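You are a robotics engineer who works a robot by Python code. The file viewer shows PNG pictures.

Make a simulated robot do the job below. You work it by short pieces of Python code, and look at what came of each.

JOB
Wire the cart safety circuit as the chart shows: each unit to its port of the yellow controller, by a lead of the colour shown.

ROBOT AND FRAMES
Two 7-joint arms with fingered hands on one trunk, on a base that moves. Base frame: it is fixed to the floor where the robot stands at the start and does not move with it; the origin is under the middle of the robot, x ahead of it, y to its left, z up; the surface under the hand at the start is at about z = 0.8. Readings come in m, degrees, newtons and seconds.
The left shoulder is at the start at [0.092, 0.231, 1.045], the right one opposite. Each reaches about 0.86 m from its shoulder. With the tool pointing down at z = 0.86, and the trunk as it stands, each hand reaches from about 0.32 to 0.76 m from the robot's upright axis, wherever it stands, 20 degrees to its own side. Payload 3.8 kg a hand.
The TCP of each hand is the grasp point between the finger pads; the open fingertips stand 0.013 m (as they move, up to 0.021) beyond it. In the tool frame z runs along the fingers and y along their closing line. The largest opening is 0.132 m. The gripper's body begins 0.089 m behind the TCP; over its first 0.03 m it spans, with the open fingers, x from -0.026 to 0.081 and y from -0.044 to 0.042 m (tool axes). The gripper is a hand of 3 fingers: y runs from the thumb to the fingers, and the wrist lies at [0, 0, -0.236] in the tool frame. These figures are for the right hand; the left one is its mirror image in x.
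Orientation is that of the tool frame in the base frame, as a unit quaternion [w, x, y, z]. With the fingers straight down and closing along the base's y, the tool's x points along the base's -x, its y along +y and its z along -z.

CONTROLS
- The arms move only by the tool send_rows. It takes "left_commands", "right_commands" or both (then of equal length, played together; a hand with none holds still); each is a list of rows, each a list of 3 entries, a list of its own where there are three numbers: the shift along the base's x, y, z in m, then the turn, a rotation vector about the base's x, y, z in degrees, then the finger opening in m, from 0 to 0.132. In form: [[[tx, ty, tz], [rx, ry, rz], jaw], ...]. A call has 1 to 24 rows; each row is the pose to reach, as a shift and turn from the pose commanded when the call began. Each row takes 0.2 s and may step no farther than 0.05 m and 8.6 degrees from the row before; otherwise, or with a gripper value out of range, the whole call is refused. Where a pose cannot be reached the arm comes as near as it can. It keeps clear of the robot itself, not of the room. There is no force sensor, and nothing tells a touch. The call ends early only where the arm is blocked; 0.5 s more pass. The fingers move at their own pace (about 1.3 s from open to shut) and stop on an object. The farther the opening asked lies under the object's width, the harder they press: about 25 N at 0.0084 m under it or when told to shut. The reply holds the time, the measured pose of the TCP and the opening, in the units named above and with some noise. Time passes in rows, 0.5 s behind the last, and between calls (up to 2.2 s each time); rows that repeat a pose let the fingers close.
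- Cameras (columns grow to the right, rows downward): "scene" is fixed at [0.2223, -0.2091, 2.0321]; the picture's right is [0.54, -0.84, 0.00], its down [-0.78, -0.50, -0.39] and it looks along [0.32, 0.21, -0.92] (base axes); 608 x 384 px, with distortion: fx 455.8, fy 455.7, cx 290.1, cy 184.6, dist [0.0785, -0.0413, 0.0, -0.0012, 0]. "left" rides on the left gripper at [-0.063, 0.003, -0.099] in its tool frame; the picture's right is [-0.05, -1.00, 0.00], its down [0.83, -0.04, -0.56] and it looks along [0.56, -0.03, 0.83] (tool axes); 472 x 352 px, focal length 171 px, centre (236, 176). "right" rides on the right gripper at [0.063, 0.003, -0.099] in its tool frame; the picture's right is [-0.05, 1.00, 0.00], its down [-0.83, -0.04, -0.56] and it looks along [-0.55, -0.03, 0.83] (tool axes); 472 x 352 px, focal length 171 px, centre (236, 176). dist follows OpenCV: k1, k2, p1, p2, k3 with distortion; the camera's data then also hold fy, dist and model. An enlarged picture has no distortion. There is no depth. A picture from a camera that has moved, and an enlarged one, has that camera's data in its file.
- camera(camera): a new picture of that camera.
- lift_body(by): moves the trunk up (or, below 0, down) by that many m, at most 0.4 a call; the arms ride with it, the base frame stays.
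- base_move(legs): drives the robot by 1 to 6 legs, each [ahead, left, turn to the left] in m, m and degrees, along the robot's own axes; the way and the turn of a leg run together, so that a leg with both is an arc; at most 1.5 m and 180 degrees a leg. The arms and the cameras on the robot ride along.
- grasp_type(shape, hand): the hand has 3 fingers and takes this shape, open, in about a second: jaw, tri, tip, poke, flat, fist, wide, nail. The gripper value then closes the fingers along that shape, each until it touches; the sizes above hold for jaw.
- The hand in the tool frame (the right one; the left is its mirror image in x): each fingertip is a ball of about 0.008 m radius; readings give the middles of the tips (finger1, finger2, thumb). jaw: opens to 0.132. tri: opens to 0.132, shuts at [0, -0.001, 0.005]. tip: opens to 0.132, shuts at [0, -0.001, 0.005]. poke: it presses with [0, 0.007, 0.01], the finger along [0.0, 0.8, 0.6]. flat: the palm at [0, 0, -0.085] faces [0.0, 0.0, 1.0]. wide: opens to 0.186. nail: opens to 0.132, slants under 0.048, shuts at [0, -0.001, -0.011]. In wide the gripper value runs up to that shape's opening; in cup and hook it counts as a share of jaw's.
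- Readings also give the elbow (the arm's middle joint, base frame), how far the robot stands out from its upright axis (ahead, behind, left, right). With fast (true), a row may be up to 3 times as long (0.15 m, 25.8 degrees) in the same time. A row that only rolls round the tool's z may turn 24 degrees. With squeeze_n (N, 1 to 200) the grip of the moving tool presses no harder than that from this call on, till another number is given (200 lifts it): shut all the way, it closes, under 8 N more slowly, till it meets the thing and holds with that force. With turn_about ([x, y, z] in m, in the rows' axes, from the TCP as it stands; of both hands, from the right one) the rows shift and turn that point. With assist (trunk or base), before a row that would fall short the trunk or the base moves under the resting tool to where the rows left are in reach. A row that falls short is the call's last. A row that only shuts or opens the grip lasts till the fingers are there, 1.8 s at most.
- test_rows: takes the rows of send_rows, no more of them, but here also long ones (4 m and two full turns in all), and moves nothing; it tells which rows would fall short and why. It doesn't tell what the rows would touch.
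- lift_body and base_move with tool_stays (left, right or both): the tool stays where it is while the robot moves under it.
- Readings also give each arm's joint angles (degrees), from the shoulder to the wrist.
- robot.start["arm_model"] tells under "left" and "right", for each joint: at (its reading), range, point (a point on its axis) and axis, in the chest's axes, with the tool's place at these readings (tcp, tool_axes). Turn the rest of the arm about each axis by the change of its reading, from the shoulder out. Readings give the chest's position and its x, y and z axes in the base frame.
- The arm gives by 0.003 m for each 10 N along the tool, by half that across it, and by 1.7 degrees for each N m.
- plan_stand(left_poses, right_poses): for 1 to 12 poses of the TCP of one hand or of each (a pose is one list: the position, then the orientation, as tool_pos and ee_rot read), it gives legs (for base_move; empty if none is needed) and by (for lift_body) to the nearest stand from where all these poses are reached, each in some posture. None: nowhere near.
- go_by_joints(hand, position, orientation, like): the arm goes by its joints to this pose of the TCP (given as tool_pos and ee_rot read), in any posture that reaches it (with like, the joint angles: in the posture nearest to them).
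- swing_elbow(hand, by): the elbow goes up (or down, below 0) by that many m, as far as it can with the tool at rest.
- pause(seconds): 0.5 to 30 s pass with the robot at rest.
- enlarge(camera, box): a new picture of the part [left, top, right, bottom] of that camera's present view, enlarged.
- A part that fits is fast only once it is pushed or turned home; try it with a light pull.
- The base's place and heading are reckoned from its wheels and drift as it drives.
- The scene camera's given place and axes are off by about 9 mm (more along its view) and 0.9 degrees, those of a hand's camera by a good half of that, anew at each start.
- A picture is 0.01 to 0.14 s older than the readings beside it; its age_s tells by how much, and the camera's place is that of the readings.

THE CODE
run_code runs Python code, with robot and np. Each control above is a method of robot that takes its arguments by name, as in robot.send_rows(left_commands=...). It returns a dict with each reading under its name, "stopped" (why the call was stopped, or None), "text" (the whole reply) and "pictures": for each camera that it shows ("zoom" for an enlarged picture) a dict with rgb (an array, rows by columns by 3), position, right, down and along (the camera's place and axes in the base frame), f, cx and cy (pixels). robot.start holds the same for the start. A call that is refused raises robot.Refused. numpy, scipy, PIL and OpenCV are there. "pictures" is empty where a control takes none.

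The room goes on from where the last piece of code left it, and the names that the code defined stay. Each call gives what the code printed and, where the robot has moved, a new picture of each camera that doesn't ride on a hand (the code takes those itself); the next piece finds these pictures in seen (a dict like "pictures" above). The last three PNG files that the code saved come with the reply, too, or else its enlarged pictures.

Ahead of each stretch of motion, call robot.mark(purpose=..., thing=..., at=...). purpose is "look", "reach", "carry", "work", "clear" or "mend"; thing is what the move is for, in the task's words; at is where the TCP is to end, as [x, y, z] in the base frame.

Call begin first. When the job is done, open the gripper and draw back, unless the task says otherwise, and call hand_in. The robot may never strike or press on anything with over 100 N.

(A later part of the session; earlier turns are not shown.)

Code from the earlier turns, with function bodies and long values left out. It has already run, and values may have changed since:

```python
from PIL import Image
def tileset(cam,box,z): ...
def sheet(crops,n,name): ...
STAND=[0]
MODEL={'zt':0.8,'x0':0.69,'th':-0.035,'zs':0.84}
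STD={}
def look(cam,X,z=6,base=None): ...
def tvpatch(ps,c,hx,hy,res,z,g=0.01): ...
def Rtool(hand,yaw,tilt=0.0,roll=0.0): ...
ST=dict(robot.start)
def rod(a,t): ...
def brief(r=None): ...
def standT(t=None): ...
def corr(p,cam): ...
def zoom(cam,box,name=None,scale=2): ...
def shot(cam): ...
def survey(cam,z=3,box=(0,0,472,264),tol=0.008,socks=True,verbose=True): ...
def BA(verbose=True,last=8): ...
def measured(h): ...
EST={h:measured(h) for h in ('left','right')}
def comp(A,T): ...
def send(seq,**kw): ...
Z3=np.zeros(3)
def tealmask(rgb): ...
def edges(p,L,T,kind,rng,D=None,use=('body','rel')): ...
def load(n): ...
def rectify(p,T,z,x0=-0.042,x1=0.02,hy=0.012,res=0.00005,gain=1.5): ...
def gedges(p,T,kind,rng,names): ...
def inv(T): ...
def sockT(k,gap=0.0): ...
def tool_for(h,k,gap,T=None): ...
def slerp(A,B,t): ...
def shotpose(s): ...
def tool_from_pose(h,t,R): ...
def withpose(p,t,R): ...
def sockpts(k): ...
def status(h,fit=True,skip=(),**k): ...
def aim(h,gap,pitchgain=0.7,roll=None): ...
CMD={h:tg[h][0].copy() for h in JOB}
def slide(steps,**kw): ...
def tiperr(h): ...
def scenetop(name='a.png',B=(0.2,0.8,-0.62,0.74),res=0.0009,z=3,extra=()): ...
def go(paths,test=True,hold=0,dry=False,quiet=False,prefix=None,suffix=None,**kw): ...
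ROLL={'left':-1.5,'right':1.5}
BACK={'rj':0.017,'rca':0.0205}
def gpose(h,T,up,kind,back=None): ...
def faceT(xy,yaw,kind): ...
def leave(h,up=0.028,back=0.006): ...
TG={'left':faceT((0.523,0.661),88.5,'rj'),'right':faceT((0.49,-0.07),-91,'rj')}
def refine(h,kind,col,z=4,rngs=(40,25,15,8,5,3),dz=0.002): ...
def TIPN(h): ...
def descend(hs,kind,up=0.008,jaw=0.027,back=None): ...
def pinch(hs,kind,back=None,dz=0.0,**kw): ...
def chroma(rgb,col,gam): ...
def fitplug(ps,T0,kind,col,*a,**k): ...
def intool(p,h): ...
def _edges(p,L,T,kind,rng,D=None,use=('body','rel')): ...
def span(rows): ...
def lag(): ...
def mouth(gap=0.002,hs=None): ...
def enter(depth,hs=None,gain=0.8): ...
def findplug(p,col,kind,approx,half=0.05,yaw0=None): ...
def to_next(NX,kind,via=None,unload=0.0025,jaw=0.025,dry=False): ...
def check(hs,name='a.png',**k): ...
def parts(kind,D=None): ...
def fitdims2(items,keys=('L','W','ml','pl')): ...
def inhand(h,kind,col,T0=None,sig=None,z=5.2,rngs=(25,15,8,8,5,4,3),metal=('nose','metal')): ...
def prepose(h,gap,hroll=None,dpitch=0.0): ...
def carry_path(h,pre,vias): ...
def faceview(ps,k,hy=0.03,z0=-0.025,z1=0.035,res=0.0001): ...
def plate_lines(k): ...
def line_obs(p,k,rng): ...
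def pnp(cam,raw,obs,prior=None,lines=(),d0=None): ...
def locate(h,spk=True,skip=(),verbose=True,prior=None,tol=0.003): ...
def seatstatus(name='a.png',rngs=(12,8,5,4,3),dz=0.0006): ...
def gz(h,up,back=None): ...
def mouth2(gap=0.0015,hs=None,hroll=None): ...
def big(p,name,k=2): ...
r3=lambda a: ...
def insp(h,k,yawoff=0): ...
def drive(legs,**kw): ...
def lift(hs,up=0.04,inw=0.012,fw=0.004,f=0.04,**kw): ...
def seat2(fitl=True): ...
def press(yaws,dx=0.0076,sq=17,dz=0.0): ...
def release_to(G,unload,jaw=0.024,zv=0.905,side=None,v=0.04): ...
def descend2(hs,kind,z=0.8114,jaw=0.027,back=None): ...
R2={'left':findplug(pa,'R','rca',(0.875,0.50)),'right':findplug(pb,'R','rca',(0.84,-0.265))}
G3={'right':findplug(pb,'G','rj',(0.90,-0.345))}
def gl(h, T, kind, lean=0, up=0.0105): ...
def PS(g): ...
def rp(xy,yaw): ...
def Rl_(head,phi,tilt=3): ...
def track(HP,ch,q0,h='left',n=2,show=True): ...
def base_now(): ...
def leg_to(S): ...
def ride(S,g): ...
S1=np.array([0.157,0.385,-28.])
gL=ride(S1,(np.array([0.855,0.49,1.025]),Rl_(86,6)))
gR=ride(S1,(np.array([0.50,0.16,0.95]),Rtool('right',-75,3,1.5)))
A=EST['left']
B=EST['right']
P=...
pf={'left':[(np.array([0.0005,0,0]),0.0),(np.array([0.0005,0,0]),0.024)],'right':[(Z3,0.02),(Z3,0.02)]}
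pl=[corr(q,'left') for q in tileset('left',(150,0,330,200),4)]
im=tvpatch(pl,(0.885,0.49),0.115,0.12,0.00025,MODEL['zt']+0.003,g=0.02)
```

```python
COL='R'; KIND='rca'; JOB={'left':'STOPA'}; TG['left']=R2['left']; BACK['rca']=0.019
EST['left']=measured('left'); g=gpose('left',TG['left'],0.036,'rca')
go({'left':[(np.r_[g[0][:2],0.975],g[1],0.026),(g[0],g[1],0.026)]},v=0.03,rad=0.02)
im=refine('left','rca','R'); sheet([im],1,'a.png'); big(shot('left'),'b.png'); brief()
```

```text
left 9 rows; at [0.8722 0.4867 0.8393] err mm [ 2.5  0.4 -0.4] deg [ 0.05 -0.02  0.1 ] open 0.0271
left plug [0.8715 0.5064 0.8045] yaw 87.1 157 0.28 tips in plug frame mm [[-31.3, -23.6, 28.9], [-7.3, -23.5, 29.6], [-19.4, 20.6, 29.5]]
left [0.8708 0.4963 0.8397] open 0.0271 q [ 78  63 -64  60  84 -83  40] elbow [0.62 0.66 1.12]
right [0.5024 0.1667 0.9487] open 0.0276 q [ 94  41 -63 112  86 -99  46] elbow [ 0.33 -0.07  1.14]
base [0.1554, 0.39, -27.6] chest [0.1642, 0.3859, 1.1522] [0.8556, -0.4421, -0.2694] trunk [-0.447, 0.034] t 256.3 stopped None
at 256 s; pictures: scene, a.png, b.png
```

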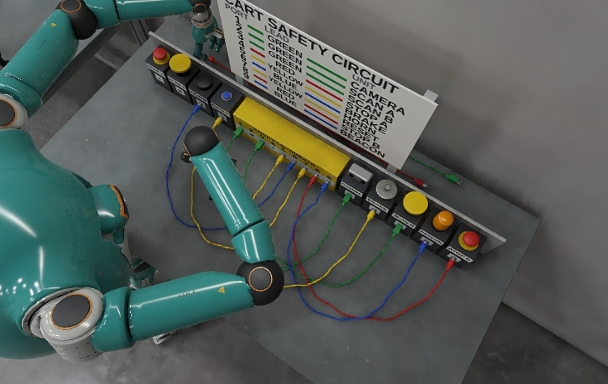

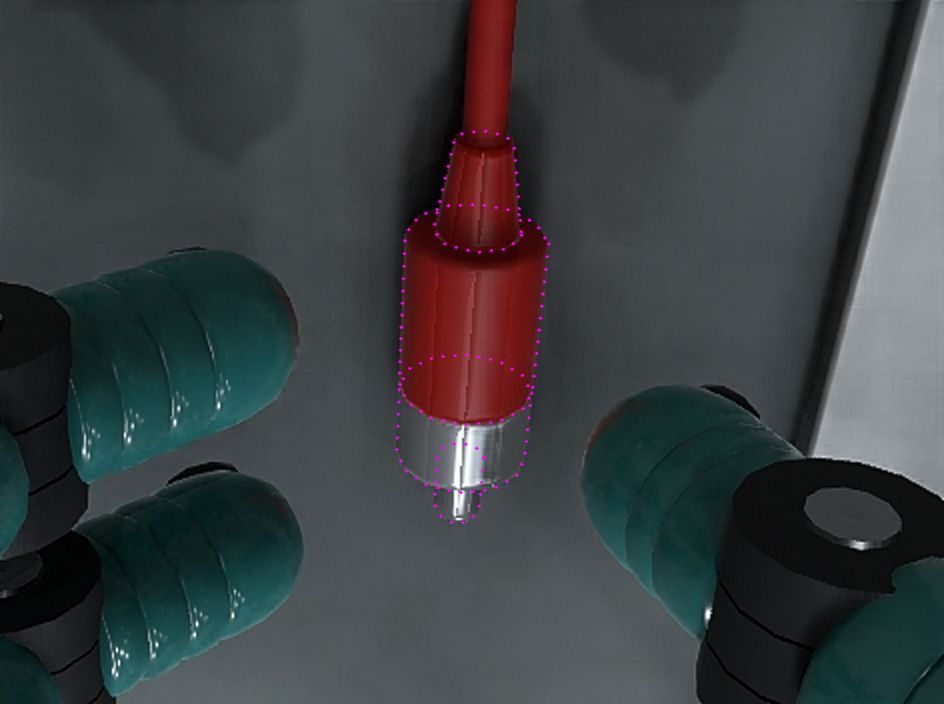

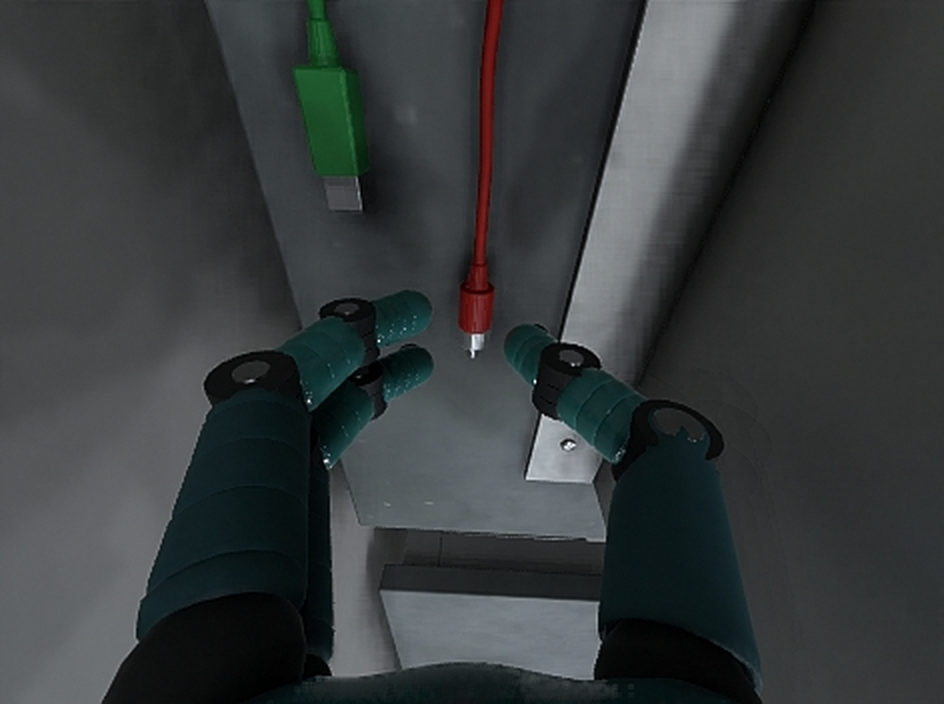

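```python
BACK['rca']=0.0186
descend2(['left'],'rca',z=0.811,jaw=0.026)
im=refine('left','rca','R'); sheet([im],1,'a.png'); print(CMD)
```

```text
left 5 rows; at [0.8699 0.4882 0.8146] err mm [-0.6  0.7  3.6] deg [-0.08 -0.18  0.13] open 0.0263
left plug [0.8707 0.5059 0.8048] yaw 87.2 164 0.27 tips in plug frame mm [[-29.7, -21.2, 3.9], [-5.7, -21.2, 4.6], [-17.9, 22.1, 4.4]]
{'left': array([0.8704, 0.4875, 0.811 ]), 'right': array([0.4906, 0.1227, 0.95  ])}
at 258 s; pictures: scene, a.png
```

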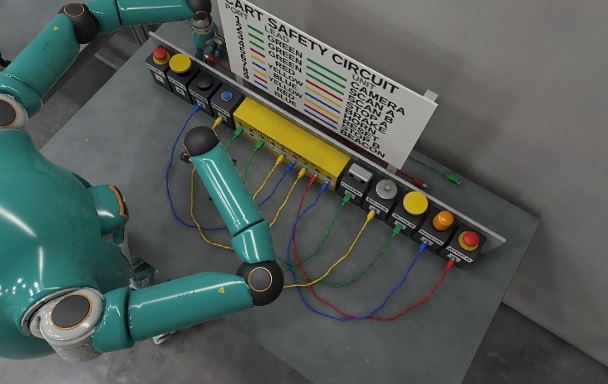

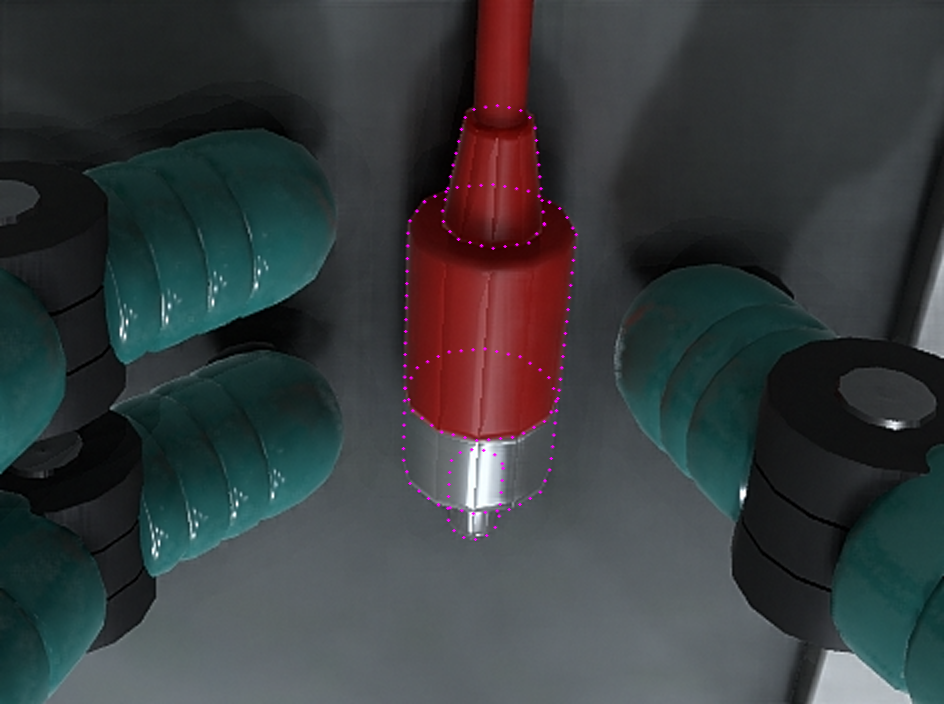

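```python
ims=pinch(['left'],'rca',squeeze_n=10); sheet(ims,1,'b.png')
robot.mark(purpose='carry',thing='red lead: lift it out from behind the rack',at=[0.84,0.51,1.77])
EST['left']=(CMD['left'].copy(),EST['left'][1]); A=EST['left']
go({'left':[(A[0]+[0,0,0.014],A[1],0),(A[0]+[0,-0.002,0.05],A[1],0)]},v=0.013,rad=0.008,prefix={'left':[(Z3,0.0)]},test=False)
check(['left'])
def HPpath(HP): return [(np.array(p,float),Rl_(hd,ph),0) for p,hd,ph in HP]
UP1=[((0.873,0.487,0.98),87,8),((0.87,0.49,1.2),86,46),((0.862,0.50,1.46),85,83)]
rows=go({'left':HPpath(UP1)},v=0.036,rad=0.04,dry=True)
```

```text
left correction [-0.1 -0.8  0. ]
left at [0.87   0.4862 0.8127] err mm [ 0.4 -0.8 -1.5] deg [-0.04 -0.02  0.02] open 0.0177 [[-0.0116, 0.0136, 0.0039], [0.0114, 0.0132, 0.0038], [0.0001, -0.0131, 0.0027]]
left in hand [19.4  0.4 -6.5] [3.5 1.4 5.1] 158 0.26 tips [[-31.4, -11.9, 3.4], [-8.5, -12.8, 5.1], [-18.2, 14.1, 3.0]]
left 7 rows; at [0.8694 0.4855 0.8614] err mm [-1.   0.8  0.4] deg [-0.03  0.11 -0.07] open 0.015
left in hand [21.1  0.8 -8.6] [3.6 3.  6.5] 176 0.4 open 0.015 tips [[-33.0, -11.7, 6.9], [-9.4, -12.3, 8.2], [-20.0, 15.0, 5.0]]
19 rows; test: every row is in reach
left fingertips at the last pose, as now bent (base frame): [[0.865, 0.497, 1.474], [0.865, 0.521, 1.473], [0.86, 0.51, 1.446]]
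at 261 s; pictures: scene, b.png, a.png
```

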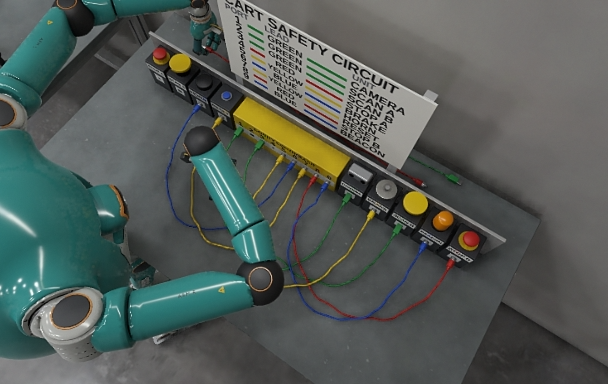

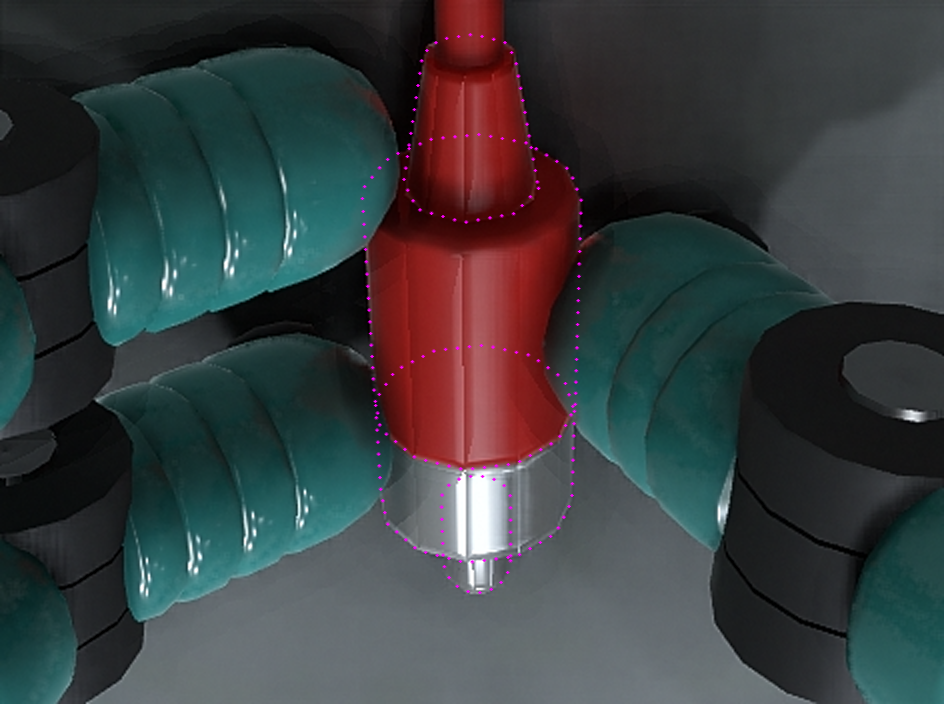

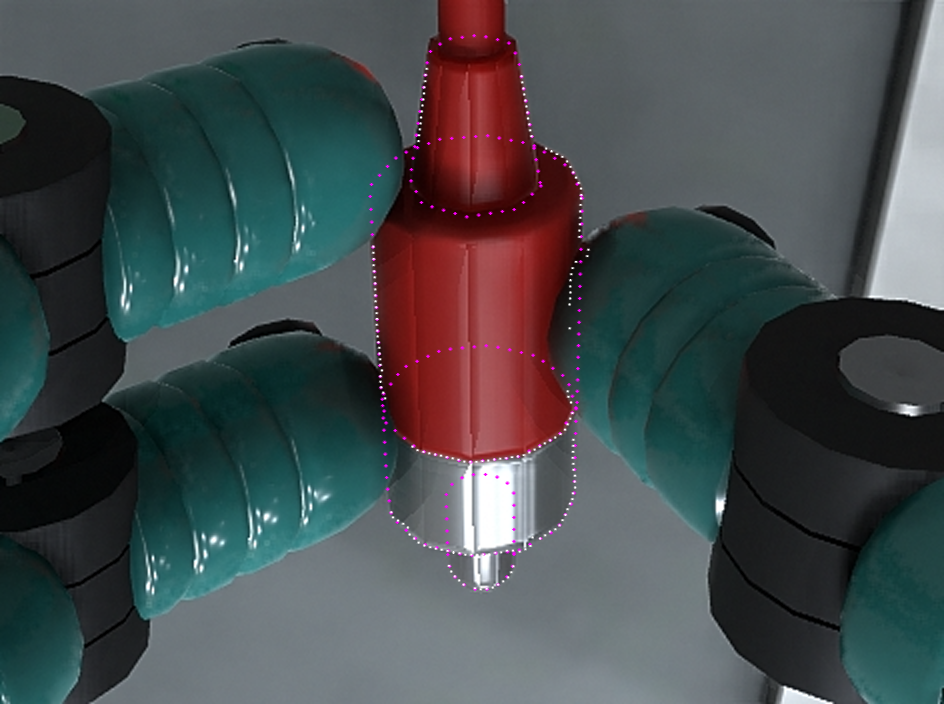

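```python
go({'left':HPpath(UP1)},v=0.036,rad=0.04,test=False)
check(['left']); big(shot('left'),'b.png'); big(zoom('scene',(140,0,380,150)),'c.png'); brief()
```

```text
left 19 rows; at [0.8617 0.5012 1.4598] err mm [-0.3  1.2 -0.2] deg [0.12 0.09 0.07] open 0.0002
left in hand [21.1  0.8 -8.6] [3.6 3.  6.5] 0 nan open 0.0002 tips [[-32.3, -4.6, 4.4], [-9.1, -6.1, 5.4], [-20.0, 7.9, 4.9]]
left [0.8599 0.5093 1.459 ] open 0.0002 q [118  87 -49  98  44 -86  50] elbow [0.56 0.73 1.29]
right [0.5024 0.1665 0.9486] open 0.0276 q [  94   41  -62  112   86 -100   46] elbow [ 0.33 -0.07  1.14]
base [0.1554, 0.39, -27.6] chest [0.1651, 0.3842, 1.1517] [0.8544, -0.4415, -0.2739] trunk [-0.447, 0.034] t 265.1 stopped None
at 268 s; pictures: scene, a.png, b.png, c.png
```

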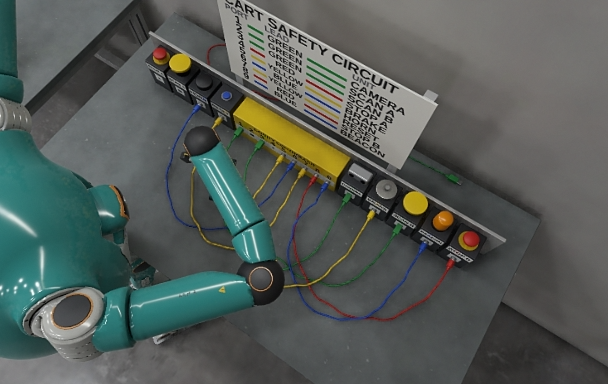

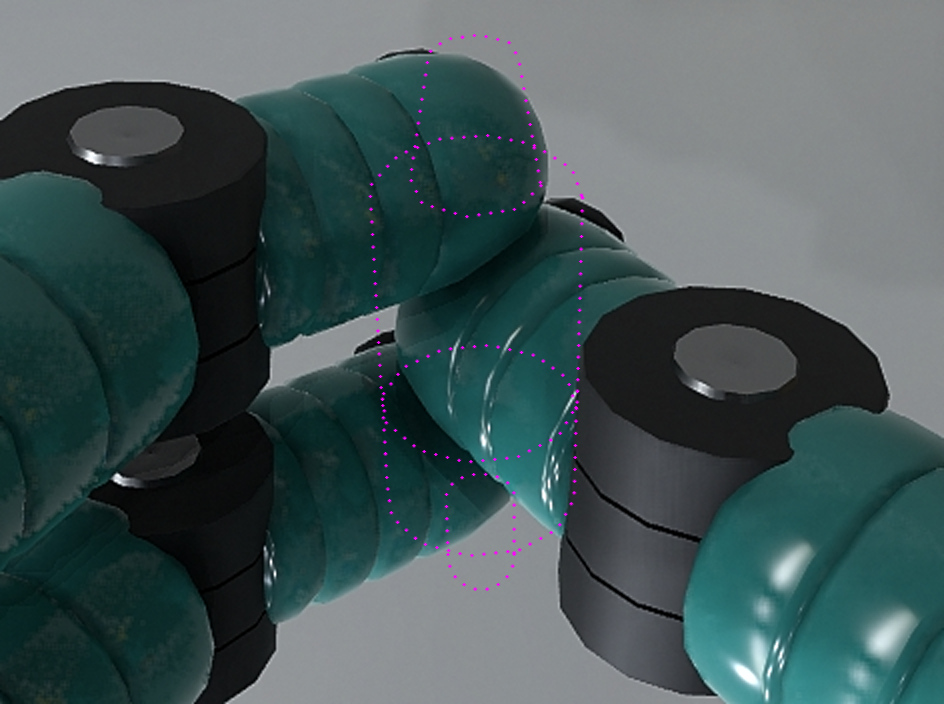

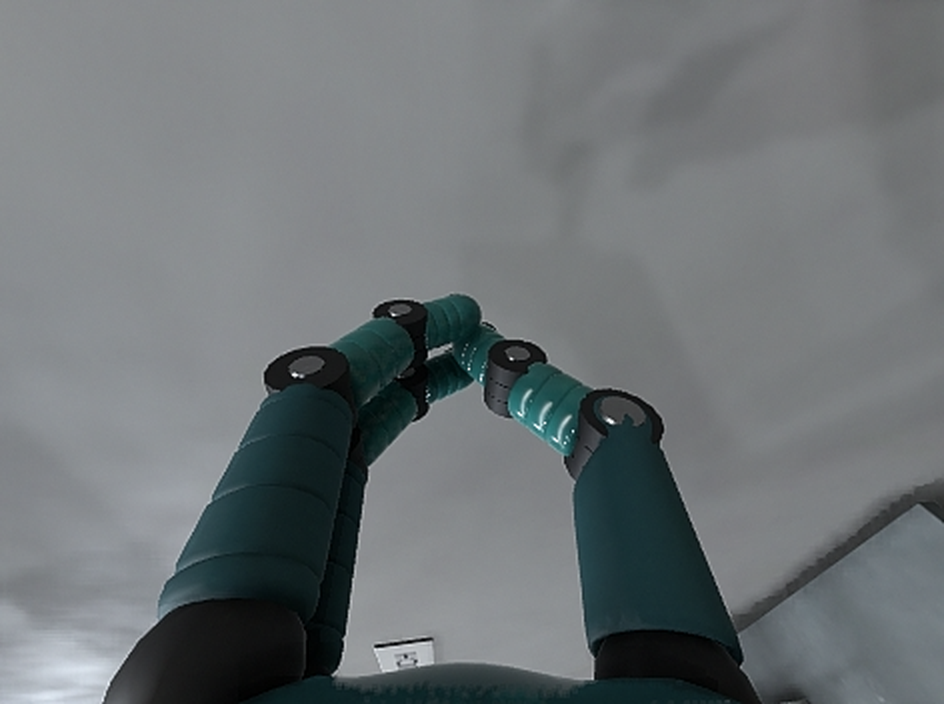

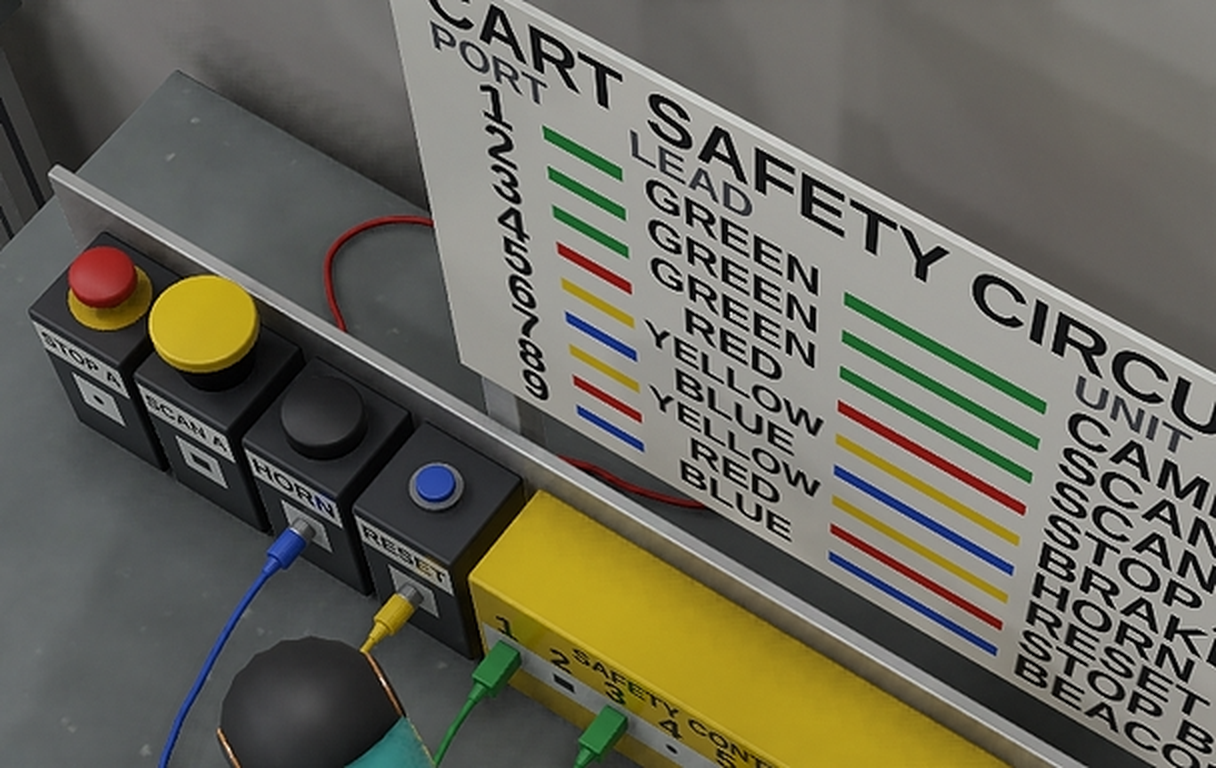

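```python
robot.mark(purpose='mend',thing='red lead that fell behind the rack',at=[0.87,0.49,1.08])
EST['left']=measured('left'); A=EST['left']; Rv=Rtool('left',15,8,-3)
Pv={'left':[(np.array([0.862,0.505,1.27]),slerp(A[1],Rv,0.55),0.02),(np.array([0.875,0.49,1.09]),Rv,0.027)]}
go(Pv,v=0.04,rad=0.04)
big(shot('left'),'a.png'); brief()
pl=[corr(q,'left') for q in tileset('left',(0,0,472,200),3)]
im=tvpatch(pl,(0.875,0.33),0.115,0.40,0.0005,MODEL['zt']+0.004,g=0.05); Image.fromarray(im).save('b.png')
```

```text
left 16 rows; at [0.8747 0.4895 1.0889] err mm [-0.3 -0.5 -1.1] deg [ 0.04  0.33 -0.01] open 0.026
left [0.874  0.4988 1.0882] open 0.026 q [ 102   74  -63   65   90 -101  -32] elbow [0.61 0.68 1.23]
right [0.5023 0.1668 0.9488] open 0.0276 q [  94   41  -62  112   86 -100   46] elbow [ 0.33 -0.07  1.14]
base [0.1554, 0.39, -27.6] chest [0.1658, 0.3849, 1.1513] [0.854, -0.4413, -0.2757] trunk [-0.447, 0.034] t 272.2 stopped None
at 272 s; pictures: scene, a.png, b.png
```

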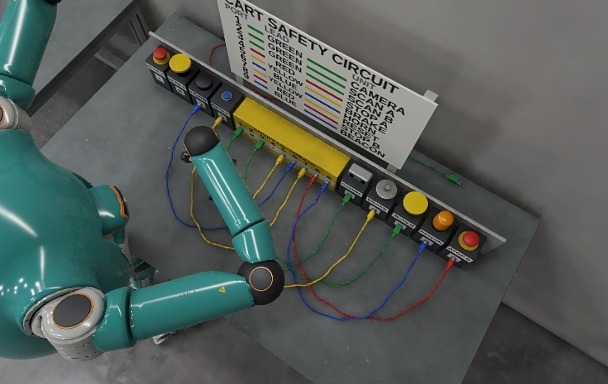

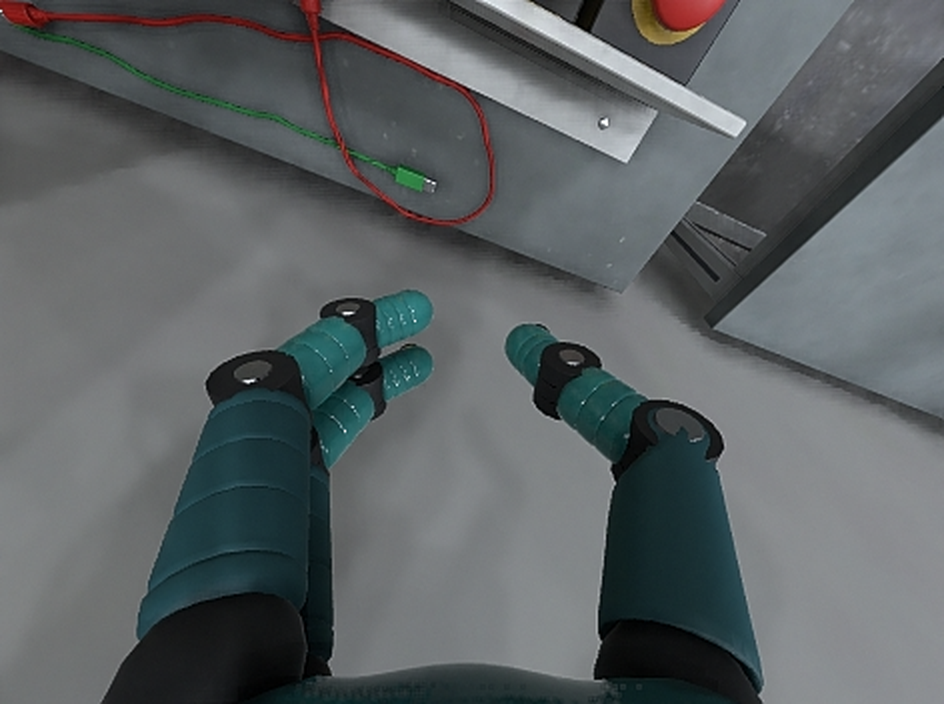

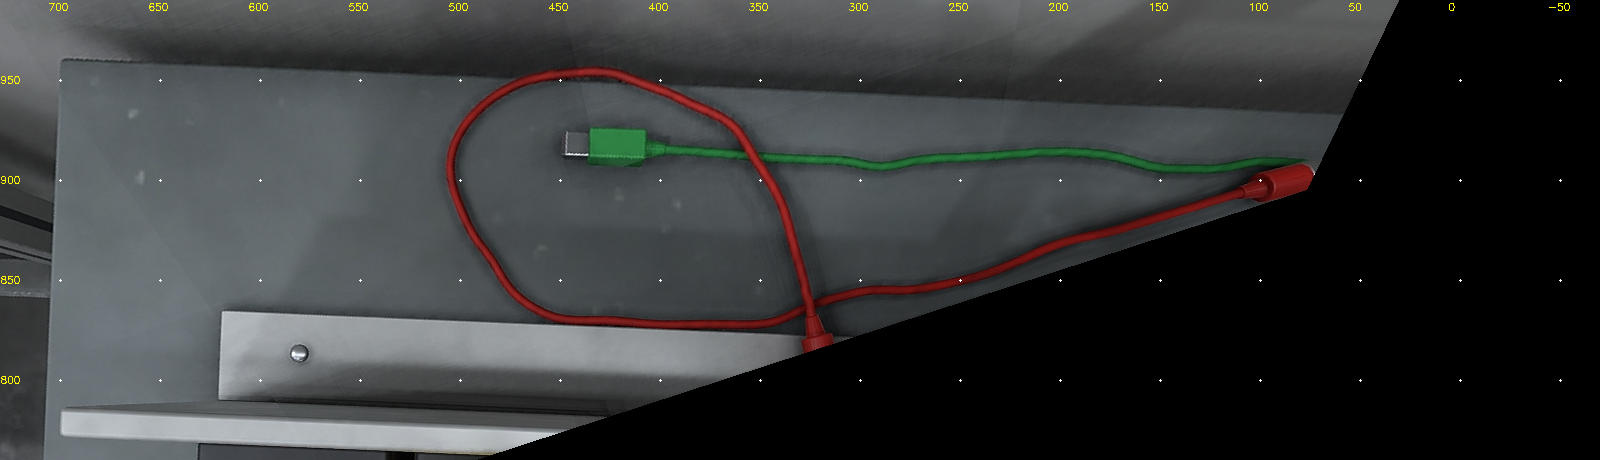

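```python
zc=MODEL['zt']+0.0023
pl=[corr(q,'left') for q in tileset('left',(120,0,472,230),3)]
a=tvpatch(pl,(0.875,0.62),0.125,0.33,0.0005,zc,g=0.05)
sc=[corr(q,'scene') for q in tileset('scene',(40,0,260,110),5)]
b=tvpatch(sc,(0.875,0.62),0.125,0.33,0.0005,zc,g=0.05)
Image.fromarray(np.vstack([a,b])).save('a.png')
big(zoom('left',(290,90,440,200)),'b.png'); big(zoom('scene',(60,0,200,90)),'c.png')
```

```text
at 272 s; pictures: a.png, b.png, c.png
```

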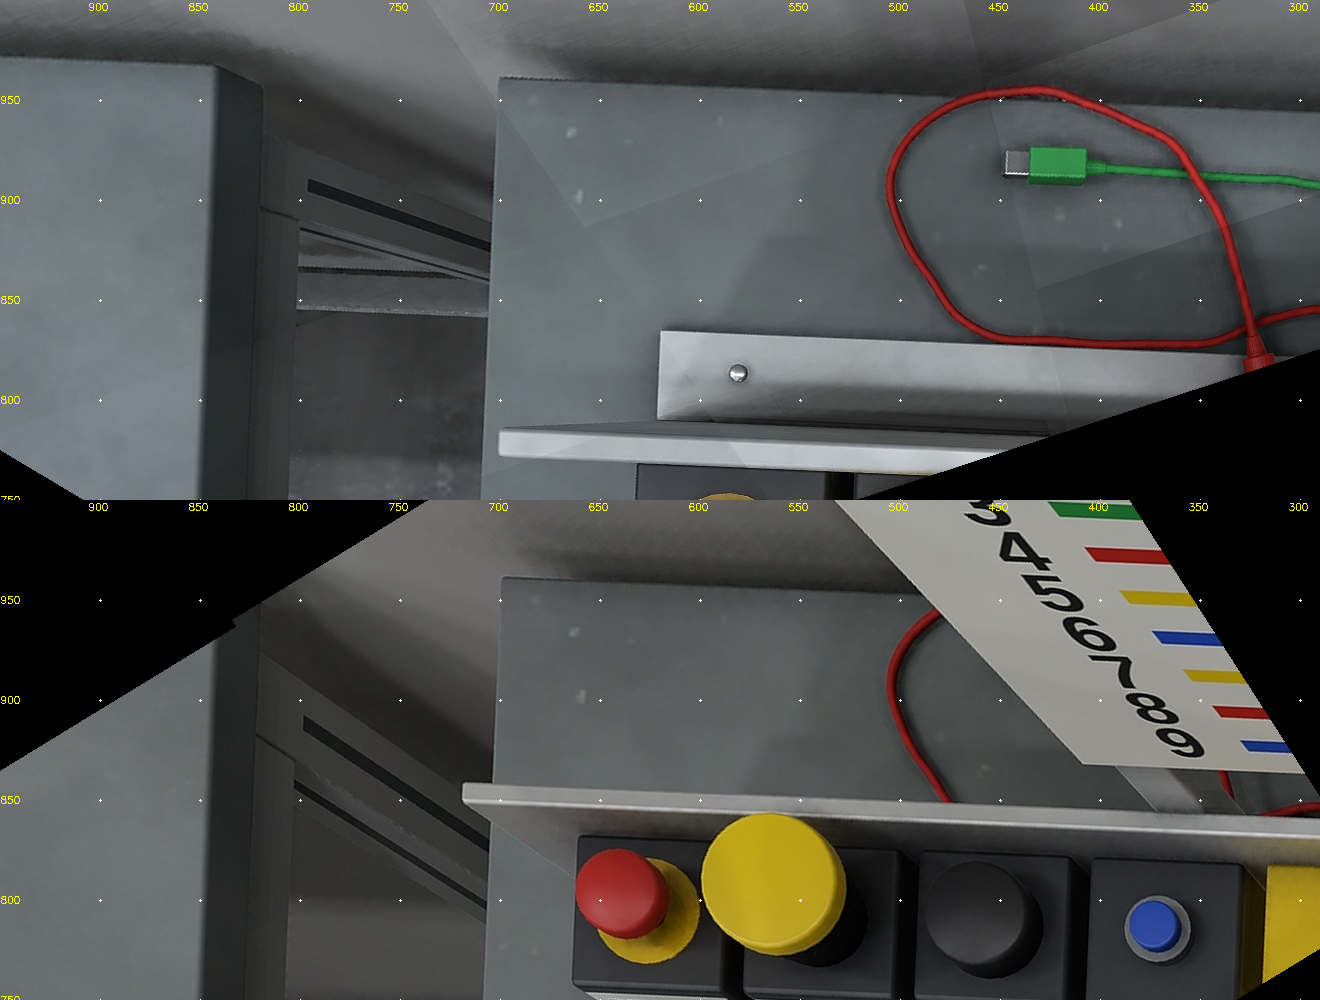

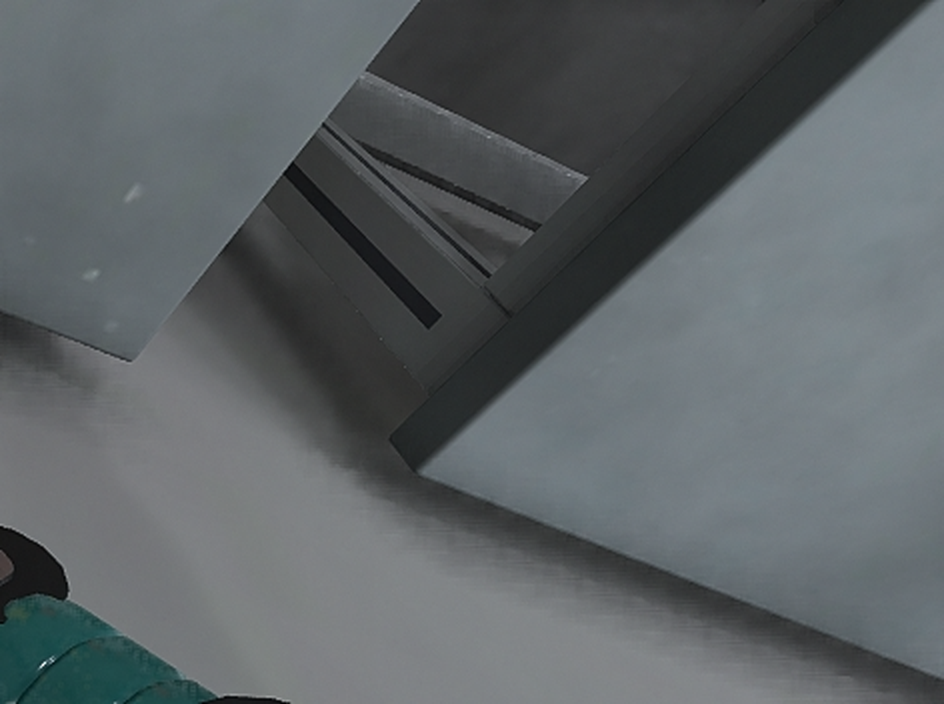

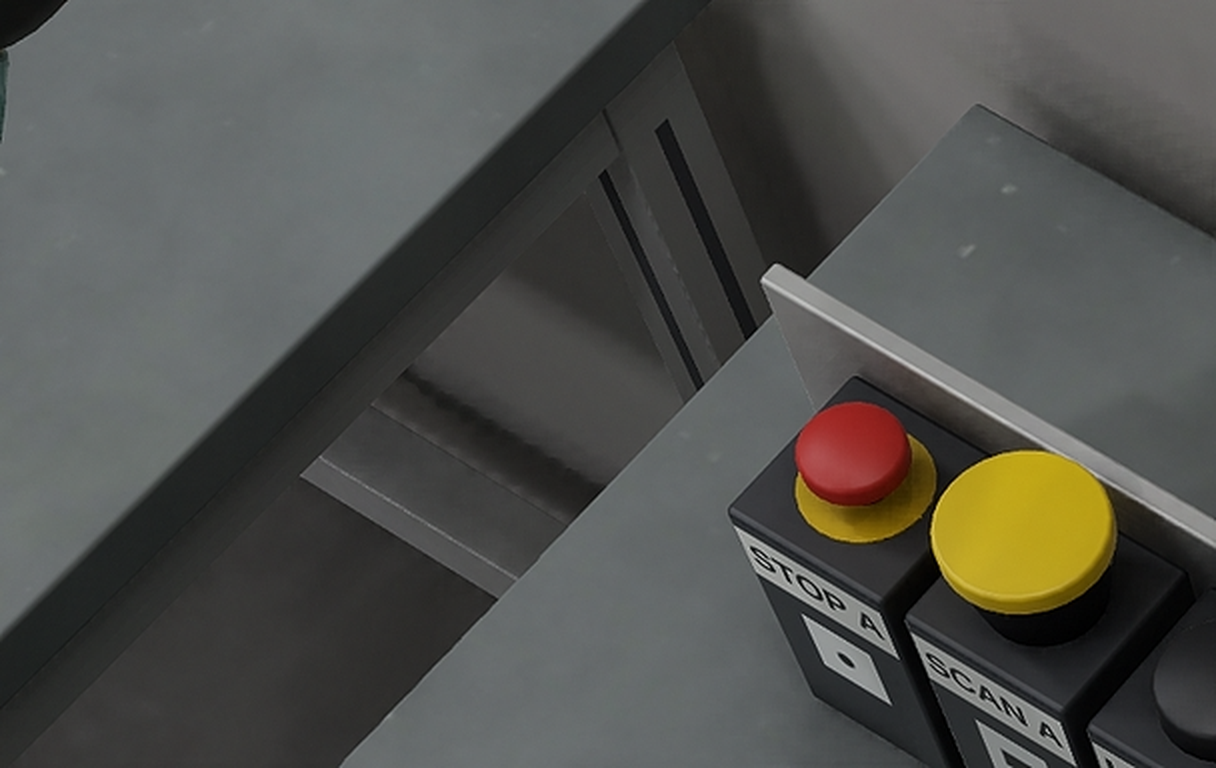

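```python
Rc_=Rtool('left',18,2,ROLL['left'])
robot.mark(purpose='mend',thing='loop of the red cord',at=[0.889,0.501,0.814])
go({'left':[(np.array([0.889,0.501,0.97]),Rc_,0.016),(np.array([0.889,0.501,0.835]),Rc_,0.014)]},v=0.032,rad=0.02)
def lefttop(c,hx,hy,res,z,box=(140,40,340,230),zz=3,g=0.01,name='a.png'):
    pl=[corr(q,'left') for q in tileset('left',box,zz)]
    im=tvpatch(pl,c,hx,hy,res,z,g=g); Image.fromarray(im).save(name); return pl
lefttop((0.889,0.50),0.06,0.08,0.0002,zc); big(shot('left'),'b.png'); print(measured('left')[0])
```

```text
left 11 rows; at [0.8893 0.501  0.8364] err mm [ 0.3 -0.   1.4] deg [ 0.26  0.09 -0.28] open 0.0146
[0.8893 0.501  0.8364]
at 275 s; pictures: scene, a.png, b.png
```

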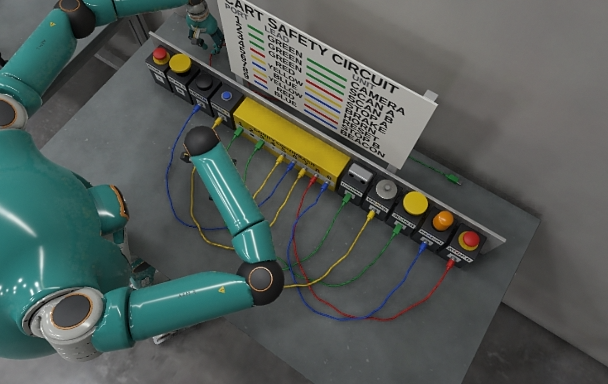

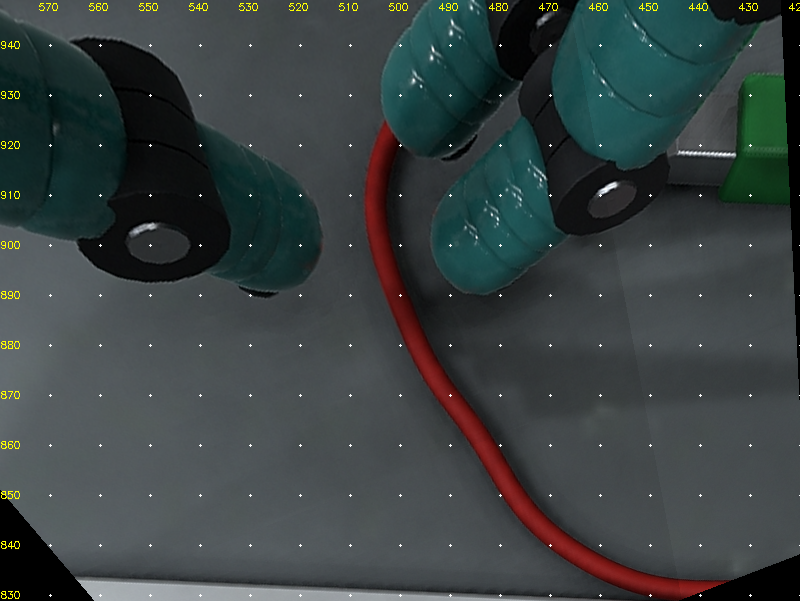

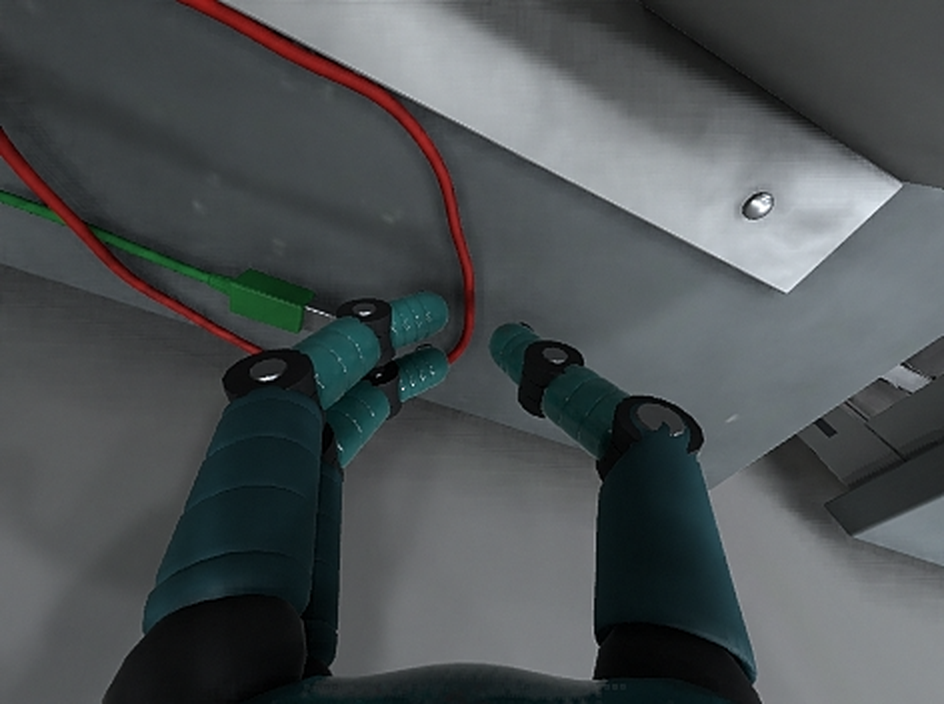

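```python
EST['left']=measured('left')
go({'left':[(np.array([0.889,0.5008,0.8118]),Rc_,0.014)]},v=0.011,nmin=3,test=False)
send({'left':[(Z3,Z3,0.0),(Z3,Z3,0.0)]},squeeze_n=10)
big(zoom('left',(176,110,296,200)),'b.png')
send({'left':[([0,0.002,0.005],Z3,0.0),([0,0.006,0.011],Z3,0.0),([0,0.012,0.018],Z3,0.0)]})
big(zoom('left',(136,60,336,210)),'a.png')
```

```text
left 5 rows; at [0.8876 0.5009 0.8154] err mm [-1.4  0.1  3.6] deg [-0.07 -0.13  0.33] open 0.0147
left at [0.8888 0.4984 0.8148] err mm [-0.2 -2.4  3. ] deg [-0.37 -0.22  0.31] open 0.0 [[-0.0118, 0.0039, 0.0064], [0.0122, 0.0025, 0.0067], [0.0, -0.0074, 0.0047]]
left at [0.8886 0.5114 0.8282] err mm [-0.4 -1.4 -1.6] deg [-0.12 -0.19  0.25] open 0.0 [[-0.0113, -0.0009, 0.0052], [0.0113, 0.0007, 0.0046], [0.0001, -0.0015, 0.003]]
at 280 s; pictures: scene, b.png, a.png
```

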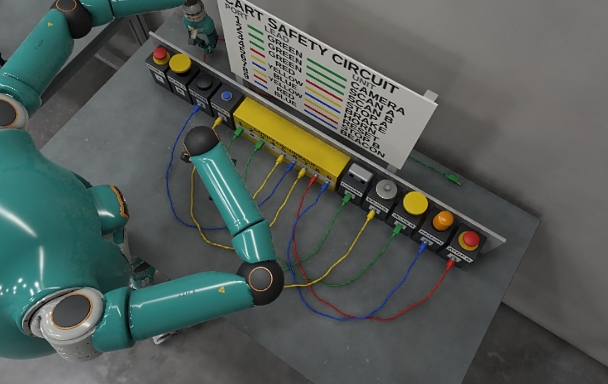

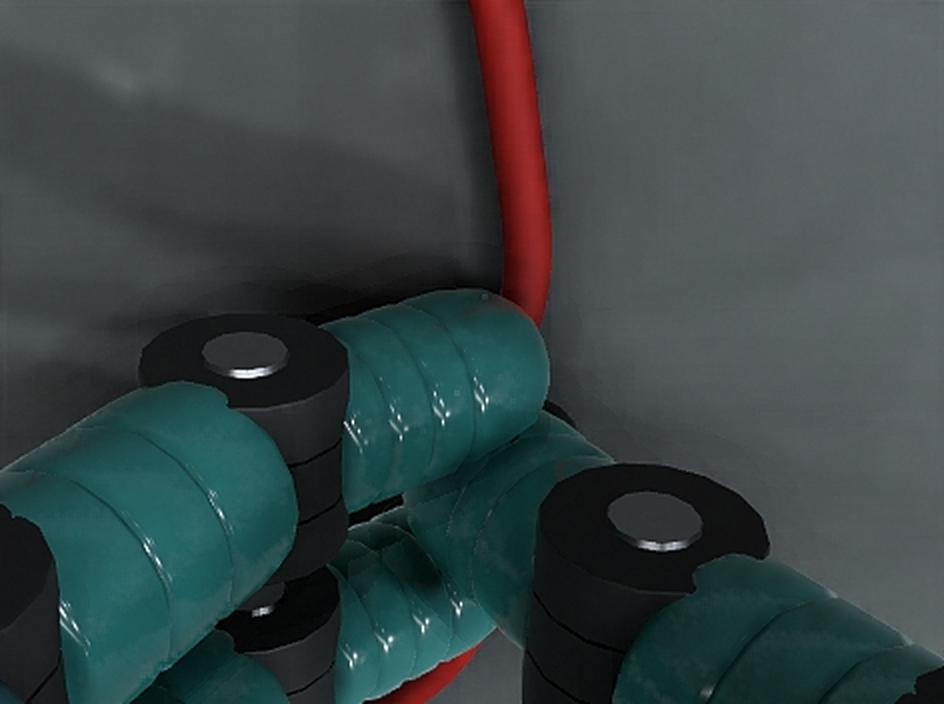

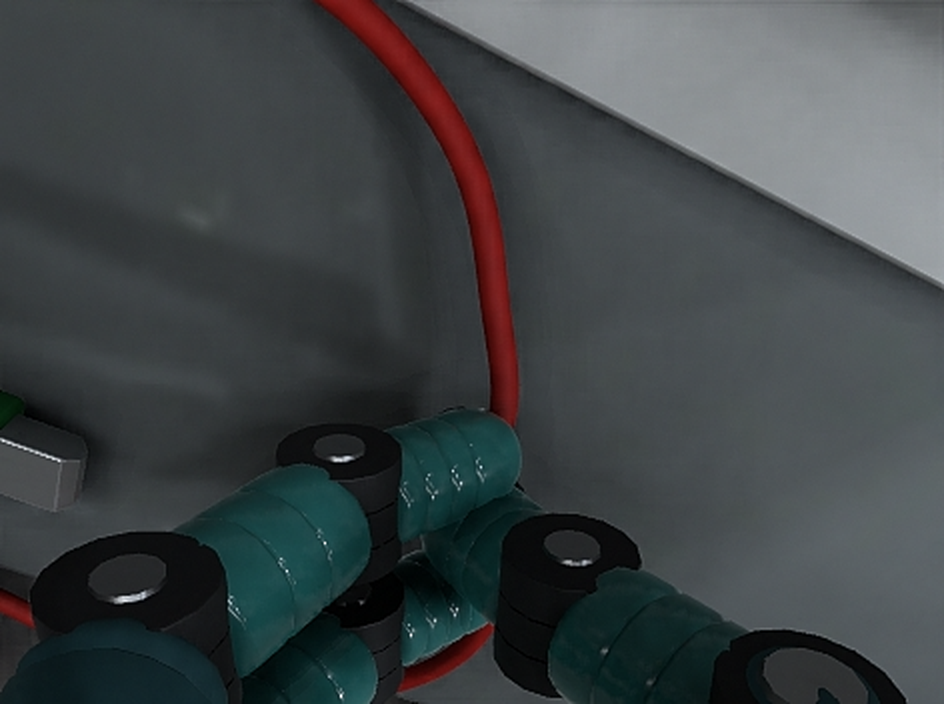

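```python
robot.mark(purpose='mend',thing='red lead: draw its loop over the table edge',at=[0.855,0.76,0.815])
EST['left']=measured('left'); R0_=Rtool('left',0,2,ROLL['left'])
Pd={'left':[(np.array([0.889,0.545,0.862]),Rc_,0),(np.array([0.886,0.65,0.862]),slerp(Rc_,R0_,0.6),0),(np.array([0.862,0.735,0.835]),R0_,0),(np.array([0.855,0.76,0.816]),R0_,0)]}
go(Pd,v=0.02,rad=0.02)
big(shot('left'),'a.png'); big(zoom('scene',(110,0,290,110)),'b.png')
```

```text
left 16 rows; at [0.8543 0.7603 0.816 ] err mm [-0.7  0.3  0. ] deg [-0.06  0.25  0.19] open 0.0
at 284 s; pictures: scene, a.png, b.png
```

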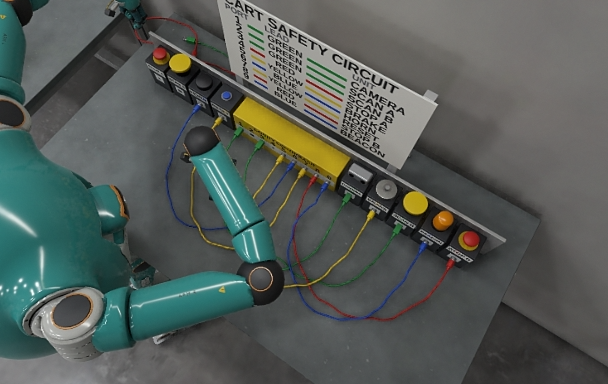

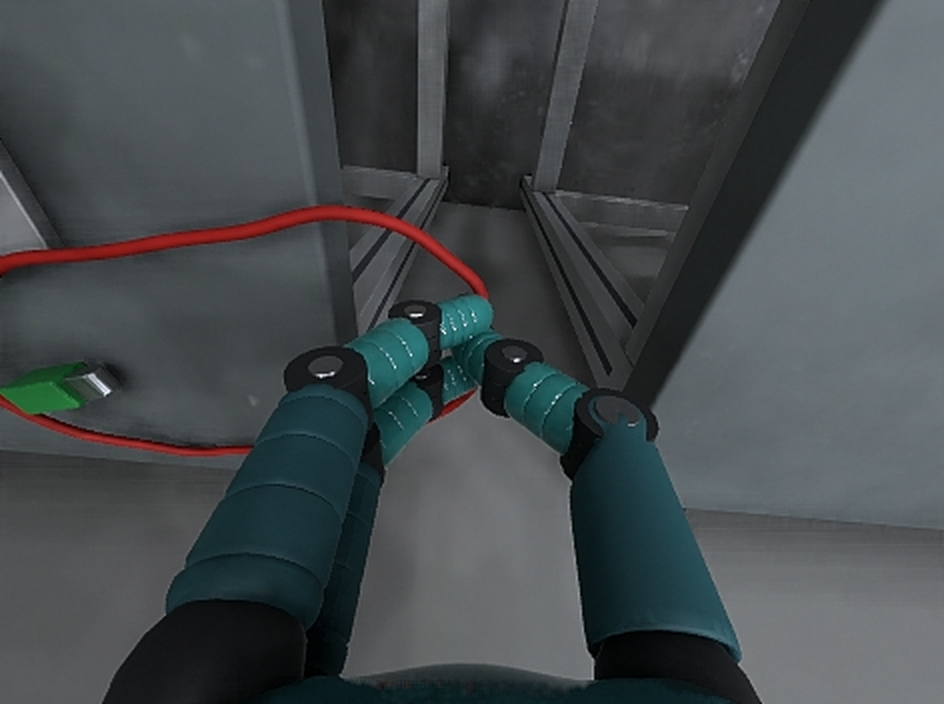

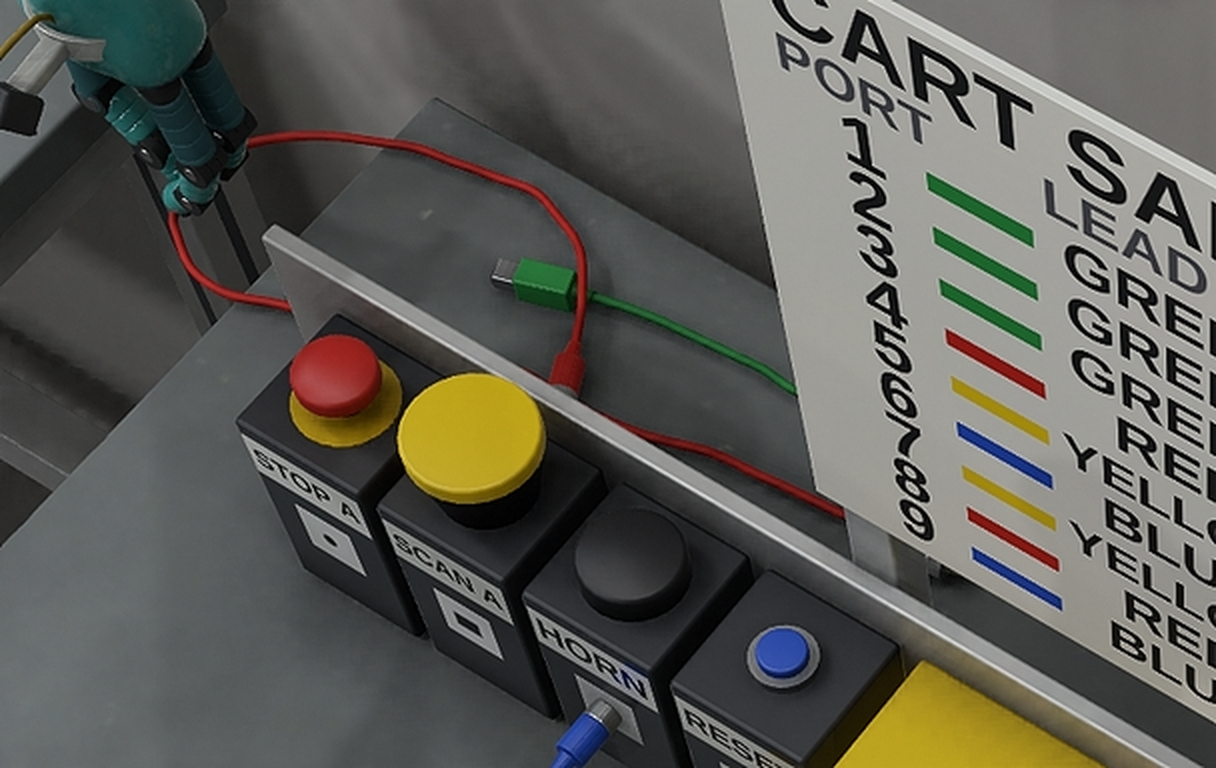

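```python
send({'left':[(Z3,Z3,0.018)]})
lefttop((0.86,0.72),0.09,0.11,0.00025,zc,box=(60,40,340,260)); big(zoom('scene',(110,0,210,64)),'b.png'); print(measured('left')[0])
```

```text
left at [0.8542 0.7605 0.816 ] err mm [-0.8  0.5 -0. ] deg [-0.06  0.25  0.19] open 0.0184 [[-0.012, 0.0166, 0.0049], [0.0122, 0.0173, 0.0053], [-0.0002, -0.0184, 0.0048]]
[0.8542 0.7605 0.816 ]
at 285 s; pictures: scene, a.png, b.png
```

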